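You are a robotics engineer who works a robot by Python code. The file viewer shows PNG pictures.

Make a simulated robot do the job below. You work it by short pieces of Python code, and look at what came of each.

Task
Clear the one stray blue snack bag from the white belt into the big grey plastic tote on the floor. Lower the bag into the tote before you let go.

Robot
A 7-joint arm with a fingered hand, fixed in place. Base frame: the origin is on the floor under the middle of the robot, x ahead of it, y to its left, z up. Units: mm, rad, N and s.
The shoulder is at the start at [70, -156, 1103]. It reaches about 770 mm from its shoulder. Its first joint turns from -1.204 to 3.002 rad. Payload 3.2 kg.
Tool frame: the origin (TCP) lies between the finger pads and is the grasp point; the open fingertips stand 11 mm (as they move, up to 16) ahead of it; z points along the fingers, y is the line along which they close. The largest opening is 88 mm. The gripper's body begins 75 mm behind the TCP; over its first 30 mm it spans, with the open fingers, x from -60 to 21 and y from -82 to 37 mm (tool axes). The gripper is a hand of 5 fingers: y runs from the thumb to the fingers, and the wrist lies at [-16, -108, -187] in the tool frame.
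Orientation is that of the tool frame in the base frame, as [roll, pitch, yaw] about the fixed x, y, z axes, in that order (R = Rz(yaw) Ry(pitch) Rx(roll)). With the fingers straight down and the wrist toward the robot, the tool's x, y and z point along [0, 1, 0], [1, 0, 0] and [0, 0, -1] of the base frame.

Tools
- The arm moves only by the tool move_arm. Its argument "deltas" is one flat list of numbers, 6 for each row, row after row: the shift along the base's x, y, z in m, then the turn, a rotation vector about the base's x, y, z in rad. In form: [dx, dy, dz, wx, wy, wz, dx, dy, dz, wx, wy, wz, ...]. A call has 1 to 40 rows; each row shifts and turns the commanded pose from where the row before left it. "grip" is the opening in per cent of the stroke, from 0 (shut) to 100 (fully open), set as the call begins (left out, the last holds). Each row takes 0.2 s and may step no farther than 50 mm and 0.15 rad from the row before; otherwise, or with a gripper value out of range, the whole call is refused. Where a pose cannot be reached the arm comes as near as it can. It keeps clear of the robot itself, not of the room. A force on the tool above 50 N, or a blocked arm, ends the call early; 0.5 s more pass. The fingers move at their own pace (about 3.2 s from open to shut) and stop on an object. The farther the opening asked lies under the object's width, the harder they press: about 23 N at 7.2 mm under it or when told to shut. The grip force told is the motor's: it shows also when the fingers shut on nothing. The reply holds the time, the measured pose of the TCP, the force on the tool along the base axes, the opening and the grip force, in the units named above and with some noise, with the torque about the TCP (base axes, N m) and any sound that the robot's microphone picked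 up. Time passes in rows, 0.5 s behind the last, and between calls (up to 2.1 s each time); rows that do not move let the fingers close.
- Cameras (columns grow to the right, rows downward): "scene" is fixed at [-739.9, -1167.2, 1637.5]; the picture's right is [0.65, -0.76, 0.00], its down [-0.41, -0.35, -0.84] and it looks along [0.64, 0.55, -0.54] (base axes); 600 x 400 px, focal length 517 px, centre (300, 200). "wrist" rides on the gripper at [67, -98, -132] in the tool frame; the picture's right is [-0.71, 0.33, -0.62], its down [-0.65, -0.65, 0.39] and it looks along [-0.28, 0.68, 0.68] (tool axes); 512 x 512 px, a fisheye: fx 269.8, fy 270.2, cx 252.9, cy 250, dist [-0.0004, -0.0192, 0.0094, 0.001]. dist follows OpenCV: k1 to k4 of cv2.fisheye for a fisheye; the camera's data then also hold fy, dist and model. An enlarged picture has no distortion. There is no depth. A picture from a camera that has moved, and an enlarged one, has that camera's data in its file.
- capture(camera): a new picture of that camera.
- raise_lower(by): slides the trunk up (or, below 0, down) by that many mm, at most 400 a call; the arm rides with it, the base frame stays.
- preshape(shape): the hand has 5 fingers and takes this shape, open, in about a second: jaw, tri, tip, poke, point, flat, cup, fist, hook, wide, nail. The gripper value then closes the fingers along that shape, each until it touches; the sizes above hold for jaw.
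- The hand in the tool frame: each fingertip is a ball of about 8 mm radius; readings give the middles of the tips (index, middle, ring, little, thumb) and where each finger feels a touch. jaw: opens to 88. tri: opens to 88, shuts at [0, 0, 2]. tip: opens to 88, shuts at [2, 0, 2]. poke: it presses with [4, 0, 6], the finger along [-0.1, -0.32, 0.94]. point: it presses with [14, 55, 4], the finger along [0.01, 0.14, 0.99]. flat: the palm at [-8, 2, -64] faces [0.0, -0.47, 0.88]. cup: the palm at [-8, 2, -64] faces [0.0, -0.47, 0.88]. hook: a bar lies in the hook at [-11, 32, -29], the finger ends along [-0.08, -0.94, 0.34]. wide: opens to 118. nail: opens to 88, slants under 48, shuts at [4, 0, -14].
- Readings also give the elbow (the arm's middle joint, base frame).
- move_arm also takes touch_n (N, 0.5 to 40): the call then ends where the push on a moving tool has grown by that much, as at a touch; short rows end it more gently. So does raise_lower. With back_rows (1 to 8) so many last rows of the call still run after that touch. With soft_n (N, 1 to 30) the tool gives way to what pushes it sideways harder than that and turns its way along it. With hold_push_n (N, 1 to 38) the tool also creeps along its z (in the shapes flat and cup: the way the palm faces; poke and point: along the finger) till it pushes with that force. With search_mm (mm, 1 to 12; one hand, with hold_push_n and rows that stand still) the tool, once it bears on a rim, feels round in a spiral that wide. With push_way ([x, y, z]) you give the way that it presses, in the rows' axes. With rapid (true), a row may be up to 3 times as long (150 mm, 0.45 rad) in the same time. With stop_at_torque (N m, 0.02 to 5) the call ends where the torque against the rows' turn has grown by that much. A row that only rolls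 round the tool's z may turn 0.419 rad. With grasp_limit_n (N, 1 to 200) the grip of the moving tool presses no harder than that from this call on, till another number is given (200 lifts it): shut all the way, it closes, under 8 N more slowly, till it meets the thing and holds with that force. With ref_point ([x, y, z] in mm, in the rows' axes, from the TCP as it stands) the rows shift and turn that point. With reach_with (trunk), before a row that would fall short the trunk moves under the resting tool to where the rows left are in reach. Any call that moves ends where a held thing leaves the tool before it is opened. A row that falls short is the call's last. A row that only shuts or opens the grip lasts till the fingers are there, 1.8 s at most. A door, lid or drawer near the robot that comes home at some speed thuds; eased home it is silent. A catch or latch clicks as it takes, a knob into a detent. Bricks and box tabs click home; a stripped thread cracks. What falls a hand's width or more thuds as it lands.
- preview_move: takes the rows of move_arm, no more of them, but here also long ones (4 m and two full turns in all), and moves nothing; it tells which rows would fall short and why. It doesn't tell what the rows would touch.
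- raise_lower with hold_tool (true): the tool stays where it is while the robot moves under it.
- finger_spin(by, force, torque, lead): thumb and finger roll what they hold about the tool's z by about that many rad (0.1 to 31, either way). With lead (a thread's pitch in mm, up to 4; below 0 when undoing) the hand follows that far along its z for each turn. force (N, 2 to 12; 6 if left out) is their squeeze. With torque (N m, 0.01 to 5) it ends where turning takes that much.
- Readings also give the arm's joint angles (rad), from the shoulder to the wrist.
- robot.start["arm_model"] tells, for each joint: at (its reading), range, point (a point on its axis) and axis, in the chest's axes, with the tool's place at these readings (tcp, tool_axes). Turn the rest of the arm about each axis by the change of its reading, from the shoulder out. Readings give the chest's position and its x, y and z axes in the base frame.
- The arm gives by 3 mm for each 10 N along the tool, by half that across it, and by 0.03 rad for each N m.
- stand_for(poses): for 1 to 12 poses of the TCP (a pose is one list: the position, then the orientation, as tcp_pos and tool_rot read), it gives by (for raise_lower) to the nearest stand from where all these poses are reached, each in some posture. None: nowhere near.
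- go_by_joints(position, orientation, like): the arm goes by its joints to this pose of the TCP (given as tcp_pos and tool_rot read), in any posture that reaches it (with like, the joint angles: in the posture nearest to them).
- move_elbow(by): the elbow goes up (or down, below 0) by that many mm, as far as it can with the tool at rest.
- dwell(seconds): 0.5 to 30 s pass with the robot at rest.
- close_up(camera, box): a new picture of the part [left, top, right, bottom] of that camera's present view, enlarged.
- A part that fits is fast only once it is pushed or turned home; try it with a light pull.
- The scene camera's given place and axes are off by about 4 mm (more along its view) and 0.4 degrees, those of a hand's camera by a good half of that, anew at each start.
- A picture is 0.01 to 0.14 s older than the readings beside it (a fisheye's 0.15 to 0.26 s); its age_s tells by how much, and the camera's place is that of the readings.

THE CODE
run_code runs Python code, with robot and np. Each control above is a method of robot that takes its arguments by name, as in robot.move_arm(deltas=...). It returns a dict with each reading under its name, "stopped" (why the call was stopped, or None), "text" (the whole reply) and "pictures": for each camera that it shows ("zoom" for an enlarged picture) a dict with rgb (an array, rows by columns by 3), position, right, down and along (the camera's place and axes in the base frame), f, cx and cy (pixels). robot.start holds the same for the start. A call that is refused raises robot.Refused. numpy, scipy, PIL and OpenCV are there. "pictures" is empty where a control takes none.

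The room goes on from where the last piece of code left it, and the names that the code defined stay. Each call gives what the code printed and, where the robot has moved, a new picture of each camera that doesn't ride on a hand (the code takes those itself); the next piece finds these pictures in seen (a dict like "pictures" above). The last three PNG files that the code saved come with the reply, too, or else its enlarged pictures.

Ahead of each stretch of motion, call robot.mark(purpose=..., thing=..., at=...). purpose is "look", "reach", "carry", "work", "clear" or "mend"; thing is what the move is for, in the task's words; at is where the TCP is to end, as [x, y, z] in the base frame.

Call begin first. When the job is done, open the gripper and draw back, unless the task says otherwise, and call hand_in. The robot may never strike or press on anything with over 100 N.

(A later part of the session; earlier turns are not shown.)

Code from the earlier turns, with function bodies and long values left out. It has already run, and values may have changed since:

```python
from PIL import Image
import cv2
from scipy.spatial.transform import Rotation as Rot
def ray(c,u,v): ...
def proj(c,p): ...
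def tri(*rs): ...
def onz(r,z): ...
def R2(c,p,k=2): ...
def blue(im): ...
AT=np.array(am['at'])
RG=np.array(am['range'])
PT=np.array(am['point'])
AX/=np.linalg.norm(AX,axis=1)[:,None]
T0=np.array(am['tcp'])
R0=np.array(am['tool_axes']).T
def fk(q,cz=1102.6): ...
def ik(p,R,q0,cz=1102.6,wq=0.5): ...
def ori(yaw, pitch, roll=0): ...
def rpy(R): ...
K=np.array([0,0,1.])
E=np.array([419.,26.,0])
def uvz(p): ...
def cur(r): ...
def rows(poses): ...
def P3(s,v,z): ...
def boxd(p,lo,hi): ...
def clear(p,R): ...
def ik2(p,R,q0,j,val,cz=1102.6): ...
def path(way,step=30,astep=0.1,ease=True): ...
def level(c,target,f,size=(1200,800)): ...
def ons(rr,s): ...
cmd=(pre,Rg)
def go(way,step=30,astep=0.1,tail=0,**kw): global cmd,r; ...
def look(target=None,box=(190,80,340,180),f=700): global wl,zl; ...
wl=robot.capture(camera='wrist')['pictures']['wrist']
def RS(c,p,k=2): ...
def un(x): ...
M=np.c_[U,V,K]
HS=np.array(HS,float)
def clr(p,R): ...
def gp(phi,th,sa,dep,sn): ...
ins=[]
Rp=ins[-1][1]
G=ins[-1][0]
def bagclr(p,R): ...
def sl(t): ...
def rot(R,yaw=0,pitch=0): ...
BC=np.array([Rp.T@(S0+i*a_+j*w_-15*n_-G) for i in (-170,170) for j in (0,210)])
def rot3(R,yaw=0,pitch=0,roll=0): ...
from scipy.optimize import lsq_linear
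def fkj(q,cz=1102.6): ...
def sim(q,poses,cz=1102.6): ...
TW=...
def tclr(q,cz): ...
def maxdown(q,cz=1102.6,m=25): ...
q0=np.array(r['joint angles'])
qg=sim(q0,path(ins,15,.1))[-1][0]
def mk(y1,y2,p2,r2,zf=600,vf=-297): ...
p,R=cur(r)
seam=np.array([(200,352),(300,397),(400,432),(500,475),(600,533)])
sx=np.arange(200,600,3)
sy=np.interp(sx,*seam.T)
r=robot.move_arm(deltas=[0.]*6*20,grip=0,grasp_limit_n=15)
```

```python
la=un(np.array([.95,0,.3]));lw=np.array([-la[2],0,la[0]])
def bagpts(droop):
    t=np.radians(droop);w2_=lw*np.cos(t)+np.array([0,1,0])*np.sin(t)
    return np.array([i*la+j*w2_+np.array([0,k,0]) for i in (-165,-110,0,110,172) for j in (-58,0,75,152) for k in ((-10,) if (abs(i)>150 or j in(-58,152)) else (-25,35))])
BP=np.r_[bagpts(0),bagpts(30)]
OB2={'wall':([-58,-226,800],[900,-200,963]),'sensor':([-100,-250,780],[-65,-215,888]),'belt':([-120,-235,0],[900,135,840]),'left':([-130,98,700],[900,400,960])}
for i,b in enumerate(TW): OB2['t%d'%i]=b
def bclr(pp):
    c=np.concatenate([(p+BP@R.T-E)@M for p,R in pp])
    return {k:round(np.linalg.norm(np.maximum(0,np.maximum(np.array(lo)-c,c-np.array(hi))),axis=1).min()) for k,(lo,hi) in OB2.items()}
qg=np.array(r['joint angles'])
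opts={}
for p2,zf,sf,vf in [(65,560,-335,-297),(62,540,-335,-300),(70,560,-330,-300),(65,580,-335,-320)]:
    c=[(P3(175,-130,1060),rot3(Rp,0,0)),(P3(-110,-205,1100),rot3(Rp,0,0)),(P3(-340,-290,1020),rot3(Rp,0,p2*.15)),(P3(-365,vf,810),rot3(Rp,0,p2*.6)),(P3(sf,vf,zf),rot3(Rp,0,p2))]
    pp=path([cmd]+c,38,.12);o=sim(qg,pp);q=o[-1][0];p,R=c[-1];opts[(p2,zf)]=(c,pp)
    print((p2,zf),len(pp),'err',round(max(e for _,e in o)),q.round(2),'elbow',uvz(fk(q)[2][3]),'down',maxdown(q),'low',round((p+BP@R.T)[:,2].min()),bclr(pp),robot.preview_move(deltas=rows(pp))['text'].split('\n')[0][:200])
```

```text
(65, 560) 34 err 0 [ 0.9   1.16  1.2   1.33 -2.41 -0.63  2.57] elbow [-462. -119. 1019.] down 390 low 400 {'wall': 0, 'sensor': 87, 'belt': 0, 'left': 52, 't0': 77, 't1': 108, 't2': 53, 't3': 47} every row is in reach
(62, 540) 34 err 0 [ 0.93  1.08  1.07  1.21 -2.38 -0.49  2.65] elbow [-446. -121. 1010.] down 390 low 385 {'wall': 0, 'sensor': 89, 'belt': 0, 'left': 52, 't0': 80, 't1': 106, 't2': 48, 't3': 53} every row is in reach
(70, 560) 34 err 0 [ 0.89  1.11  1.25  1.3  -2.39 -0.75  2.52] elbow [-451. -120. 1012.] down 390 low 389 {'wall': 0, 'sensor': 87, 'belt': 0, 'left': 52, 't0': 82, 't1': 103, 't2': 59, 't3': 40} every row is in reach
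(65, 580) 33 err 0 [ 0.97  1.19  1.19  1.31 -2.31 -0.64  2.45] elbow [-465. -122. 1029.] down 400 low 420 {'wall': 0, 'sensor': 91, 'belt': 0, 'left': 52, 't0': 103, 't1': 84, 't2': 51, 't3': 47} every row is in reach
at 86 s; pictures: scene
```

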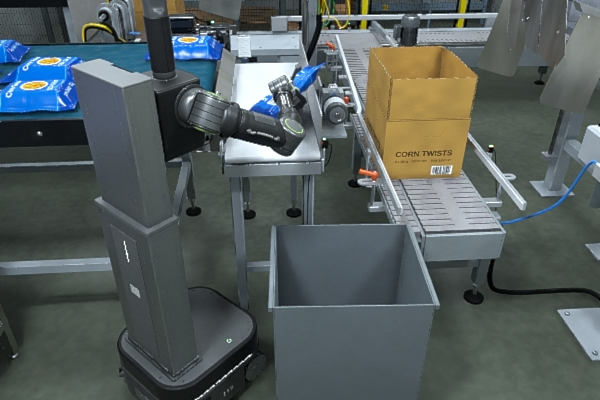

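```python
c,pp=opts[(62,540)];print(bclr(pp[6:]))
robot.mark(purpose='carry',thing='blue snack bag',at=P3(-335,-300,160).tolist())
go(c,38,.12)
if not r['stopped'] and np.linalg.norm(cur(r)[0]-c[-1][0])<20:
    d=min(380,maxdown(np.array(r['joint angles']),r['chest position'][2],28));print('down',d)
    if d>=250:
        r=robot.raise_lower(by=-d);print(r['text']);cmd=cur(r)
look(box=(200,130,470,330))
```

```text
{'wall': 41, 'sensor': 89, 'belt': 54, 'left': 56, 't0': 80, 't1': 106, 't2': 48, 't3': 53}
time: 93.5
tcp_pos: [372.8, -422.1, 541.5]
tool_rot: [-2.828, -0.231, -0.071]
contact_force: [0.3, 0.0, -4.2]
ft_torque: [-0.1, -0.12, 0.02]
grip_width: 4.5
gripper_force: 15.5
shape: jaw
fingertips: [[7.0, 2.3, -0.9], [-10.8, 3.3, 4.9], [-26.9, 10.5, -0.2], [-46.3, 45.8, -19.6], [-3.0, -18.3, 2.3]]
joint angles: [0.902, 1.105, 1.117, 1.222, -2.398, -0.497, 2.632]
elbow: [168.7, -365.3, 1011.0]
joints allow a turn about the tool's z of: [1.047, -0.175]
trunk travel left (down, up): [-729.0, 111.0]
chest position: [0.8, -3.0, 1102.3]
chest axes: [[1.0, 0.0, -0.0009], [0.0, 1.0, 0.0024], [0.0009, -0.0024, 1.0]]
down 380
time: 98.9
tcp_pos: [372.7, -423.0, 160.7]
tool_rot: [-2.828, -0.234, -0.074]
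contact_force: [-0.3, -0.4, -4.1]
ft_torque: [-0.08, -0.1, -0.01]
grip_width: 4.5
gripper_force: 15.5
shape: jaw
fingertips: [[7.3, 2.5, -0.8], [-11.9, 4.3, 5.5], [-26.9, 10.5, -0.2], [-46.3, 45.8, -19.6], [-3.0, -18.3, 2.3]]
joint angles: [0.892, 1.107, 1.133, 1.22, -2.396, -0.501, 2.623]
elbow: [168.4, -368.3, 635.2]
trunk travel left (down, up): [-349.0, 491.0]
chest position: [0.0, -1.8, 723.6]
chest axes: [[1.0, 0.0, -0.0008], [0.0, 1.0, 0.0025], [0.0008, -0.0025, 1.0]]
at 101 s; pictures: scene, wrist.png, z.png
```

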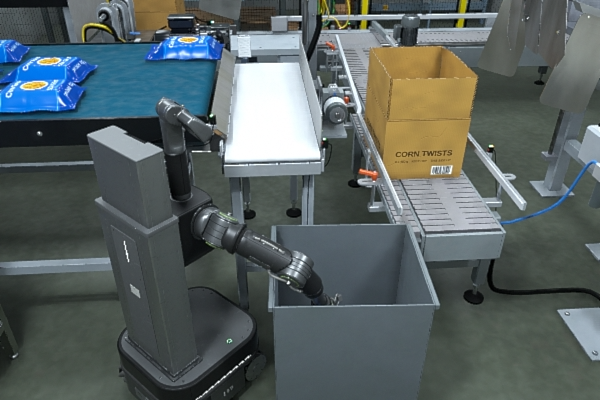

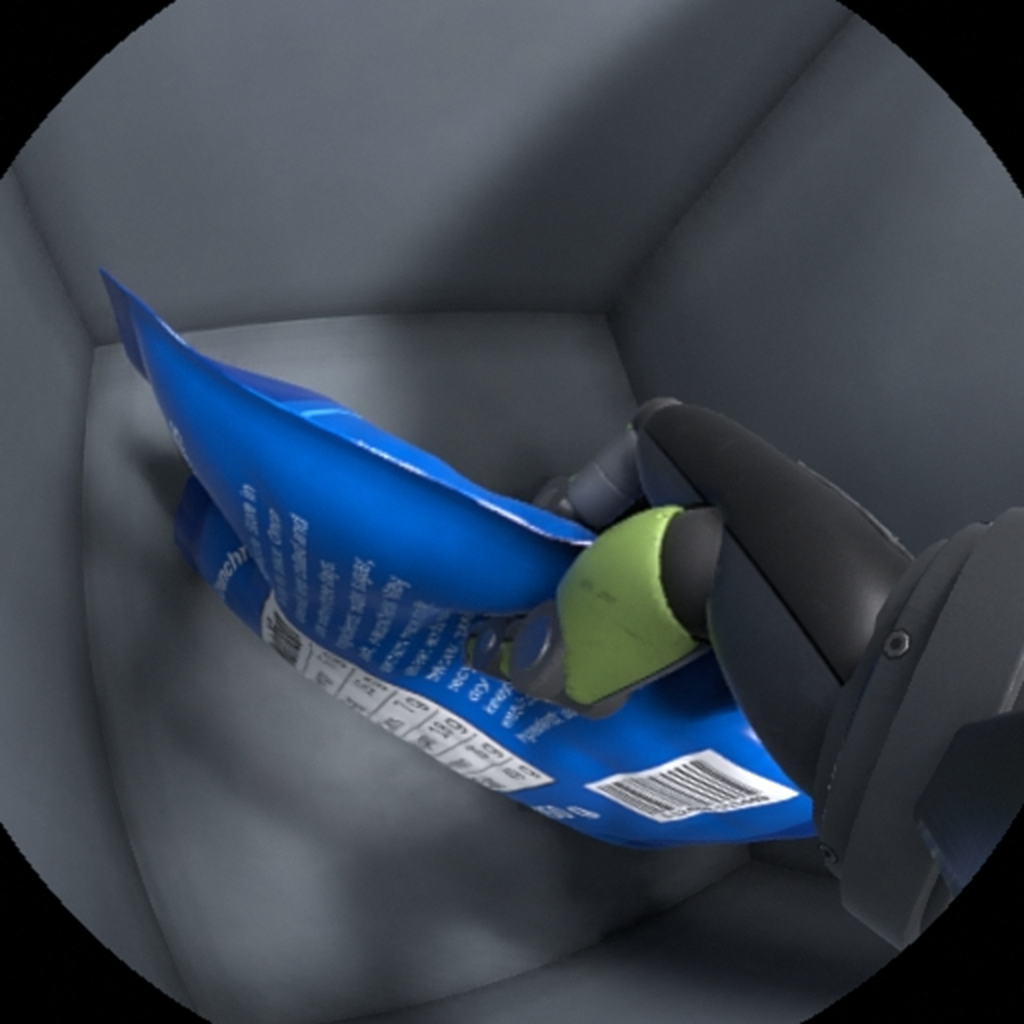

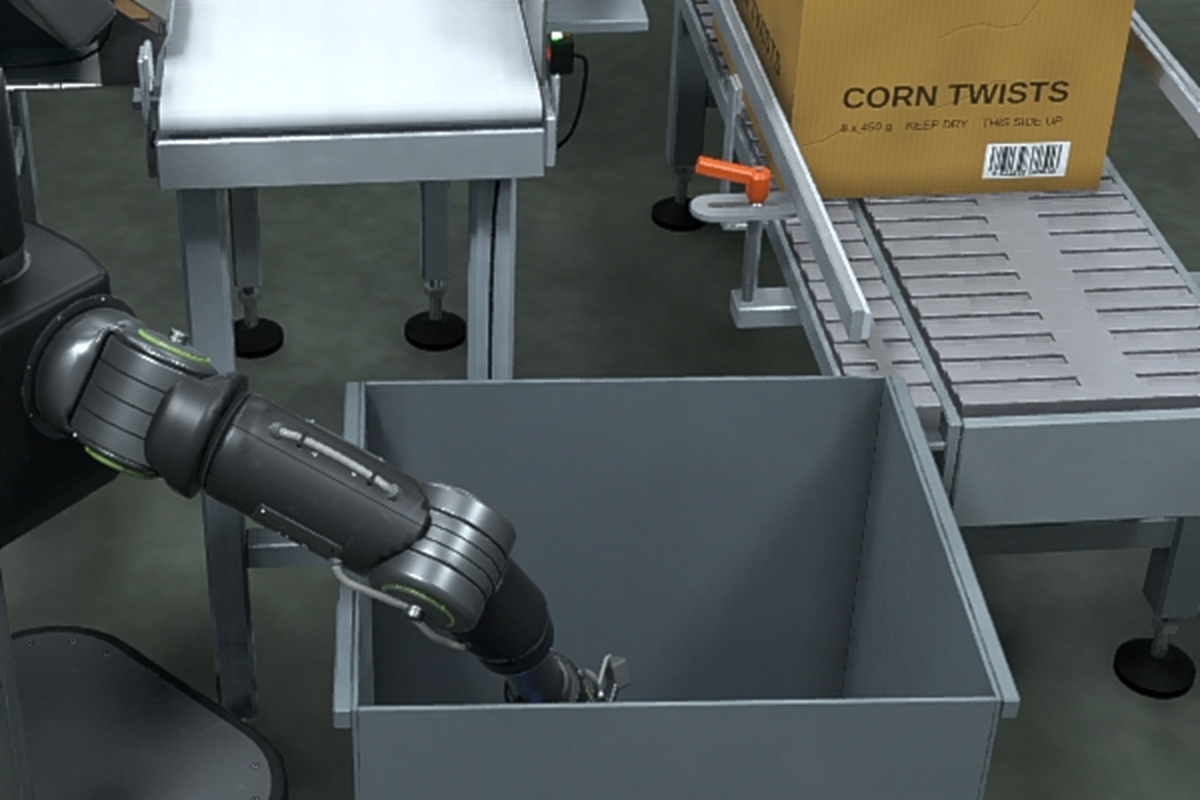

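```python
robot.mark(purpose='clear',thing='blue snack bag',at=[373,-423,720])
r=robot.move_arm(deltas=[0.]*6*12,grip=100);print(r['text'])
wa=robot.capture(camera='wrist')['pictures']['wrist']
if r['grip_width']>55 and not r['stopped']:
    r=robot.raise_lower(by=400);print(r['text']);cmd=cur(r)
    if not r['stopped'] and r['contact_force'][2]>-2.5:
        go([(cmd[0]+160*K,cmd[1])],40)
look(box=(200,130,470,330))
Image.fromarray(wa['rgb']).save('wa.png')
```

```text
time: 105.2
tcp_pos: [373.2, -421.8, 159.3]
tool_rot: [-2.828, -0.233, -0.073]
contact_force: [-0.4, -0.3, 0.5]
mean force: [-0.25, -1.03, -0.71]
ft_torque: [-0.03, 0.02, 0.04]
grip_width: 86.6
gripper_force: 0.0
shape: jaw
fingertips: [[8.9, 49.6, -1.8], [-8.9, 52.4, 3.0], [-27.1, 43.4, 1.2], [-45.5, 46.7, -19.7], [0.1, -53.0, 2.2]]
joint angles: [0.89, 1.1, 1.131, 1.21, -2.386, -0.496, 2.616]
elbow: [167.6, -367.8, 630.5]
joints allow a turn about the tool's z of: [0.873, -0.175]
trunk travel left (down, up): [-349.0, 491.0]
chest position: [-0.4, -1.5, 723.9]
chest axes: [[1.0, 0.0, -0.0003], [0.0, 1.0, 0.0019], [0.0003, -0.0019, 1.0]]
time: 111.6
tcp_pos: [374.2, -423.3, 559.7]
tool_rot: [-2.826, -0.232, -0.073]
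contact_force: [-0.2, 0.2, -1.1]
ft_torque: [-0.03, -0.02, -0.02]
grip_width: 86.6
gripper_force: 0.1
shape: jaw
fingertips: [[8.9, 49.6, -1.8], [-8.9, 52.4, 3.0], [-28.2, 51.8, -0.9], [-45.5, 46.7, -19.7], [0.1, -53.0, 2.2]]
joint angles: [0.892, 1.098, 1.131, 1.206, -2.381, -0.496, 2.615]
elbow: [166.1, -365.8, 1029.1]
trunk travel left (down, up): [-749.0, 91.0]
chest position: [0.1, -2.0, 1124.0]
chest axes: [[1.0, 0.0, -0.0002], [0.0, 1.0, 0.0019], [0.0002, -0.0019, 1.0]]
time: 113.3
tcp_pos: [374.0, -423.8, 720.4]
tool_rot: [-2.828, -0.231, -0.071]
contact_force: [-0.8, -0.2, 0.0]
ft_torque: [0.03, 0.01, -0.03]
grip_width: 86.6
gripper_force: 0.1
shape: jaw
fingertips: [[8.9, 49.6, -1.8], [-8.9, 52.4, 3.0], [-28.2, 51.8, -0.9], [-45.5, 46.7, -19.7], [0.1, -53.0, 2.2]]
joint angles: [1.25, 1.63, 1.213, 1.831, -2.269, -0.876, 2.269]
elbow: [75.5, -405.4, 1111.7]
joints allow a turn about the tool's z of: [1.92, -0.698]
trunk travel left (down, up): [-749.0, 91.0]
chest position: [-0.2, -2.0, 1123.8]
chest axes: [[1.0, 0.0, 0.0], [0.0, 1.0, 0.002], [0.0, -0.002, 1.0]]
at 113 s; pictures: scene, wrist.png, z.png, wa.png
```

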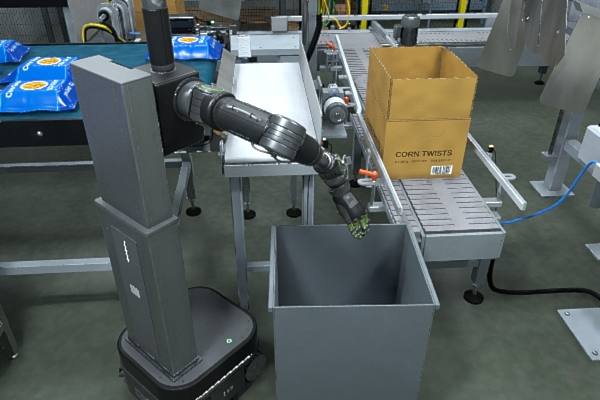

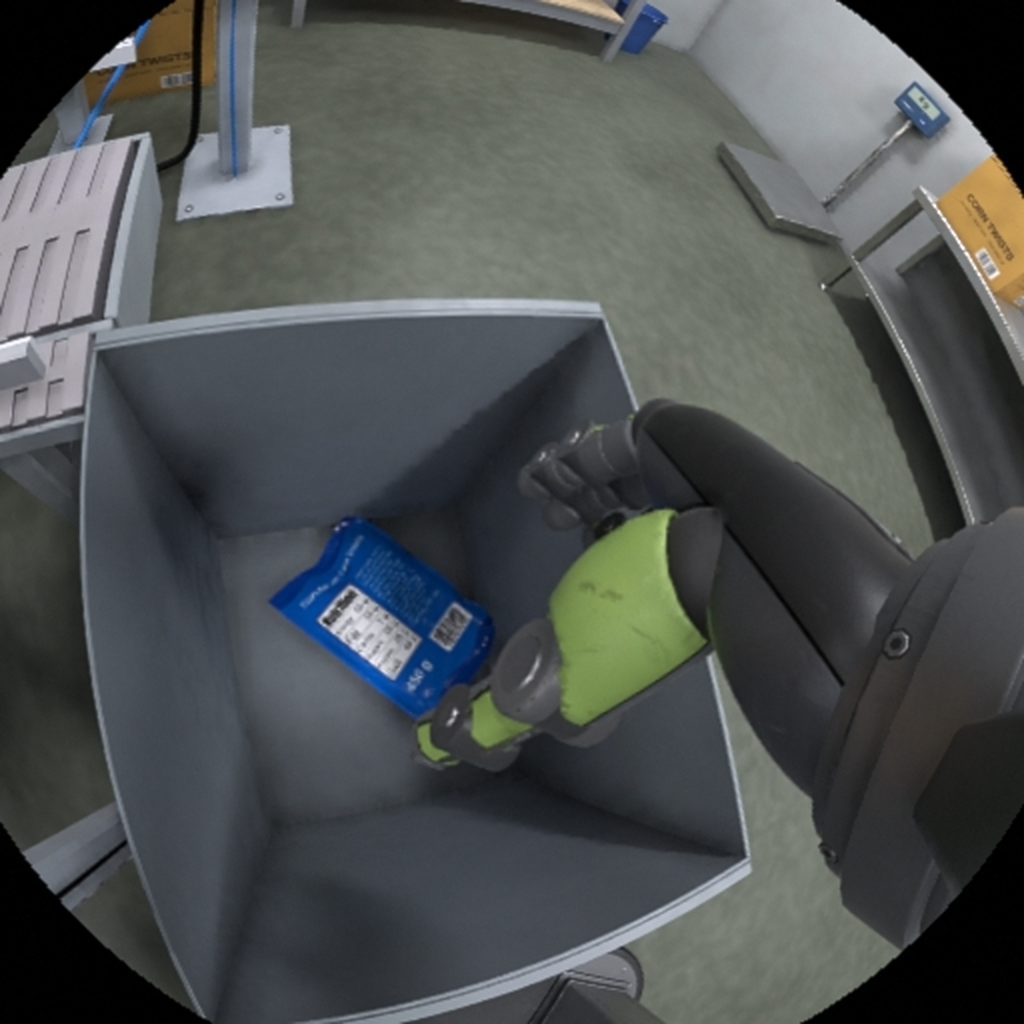

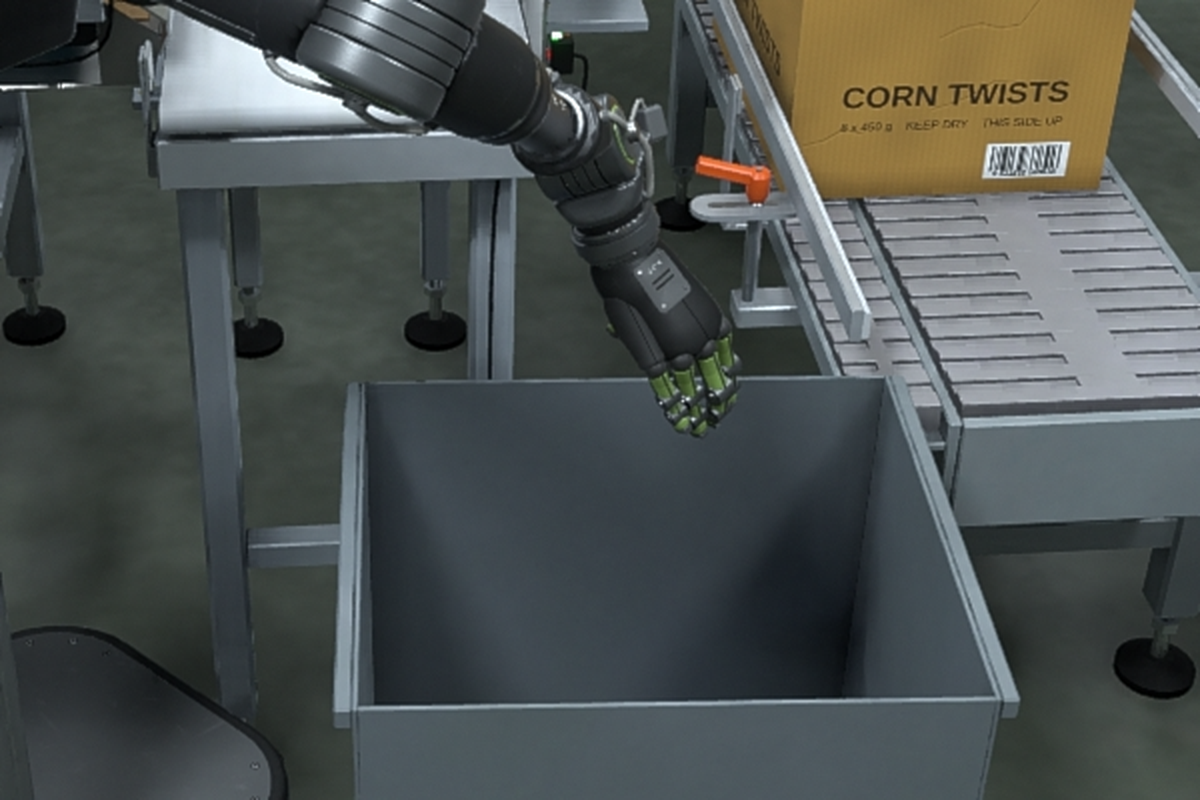

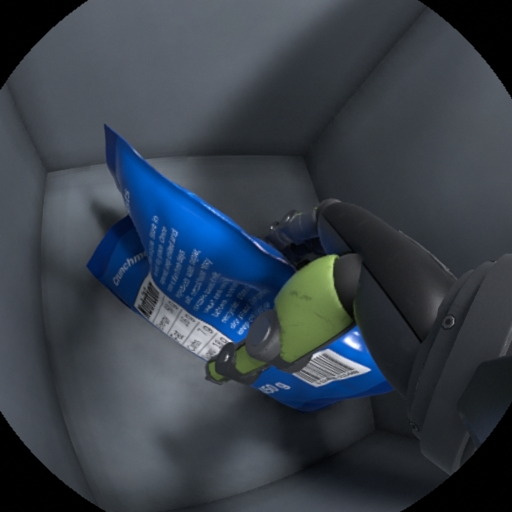

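Request:
hand_in()

```text
Handed in.
```

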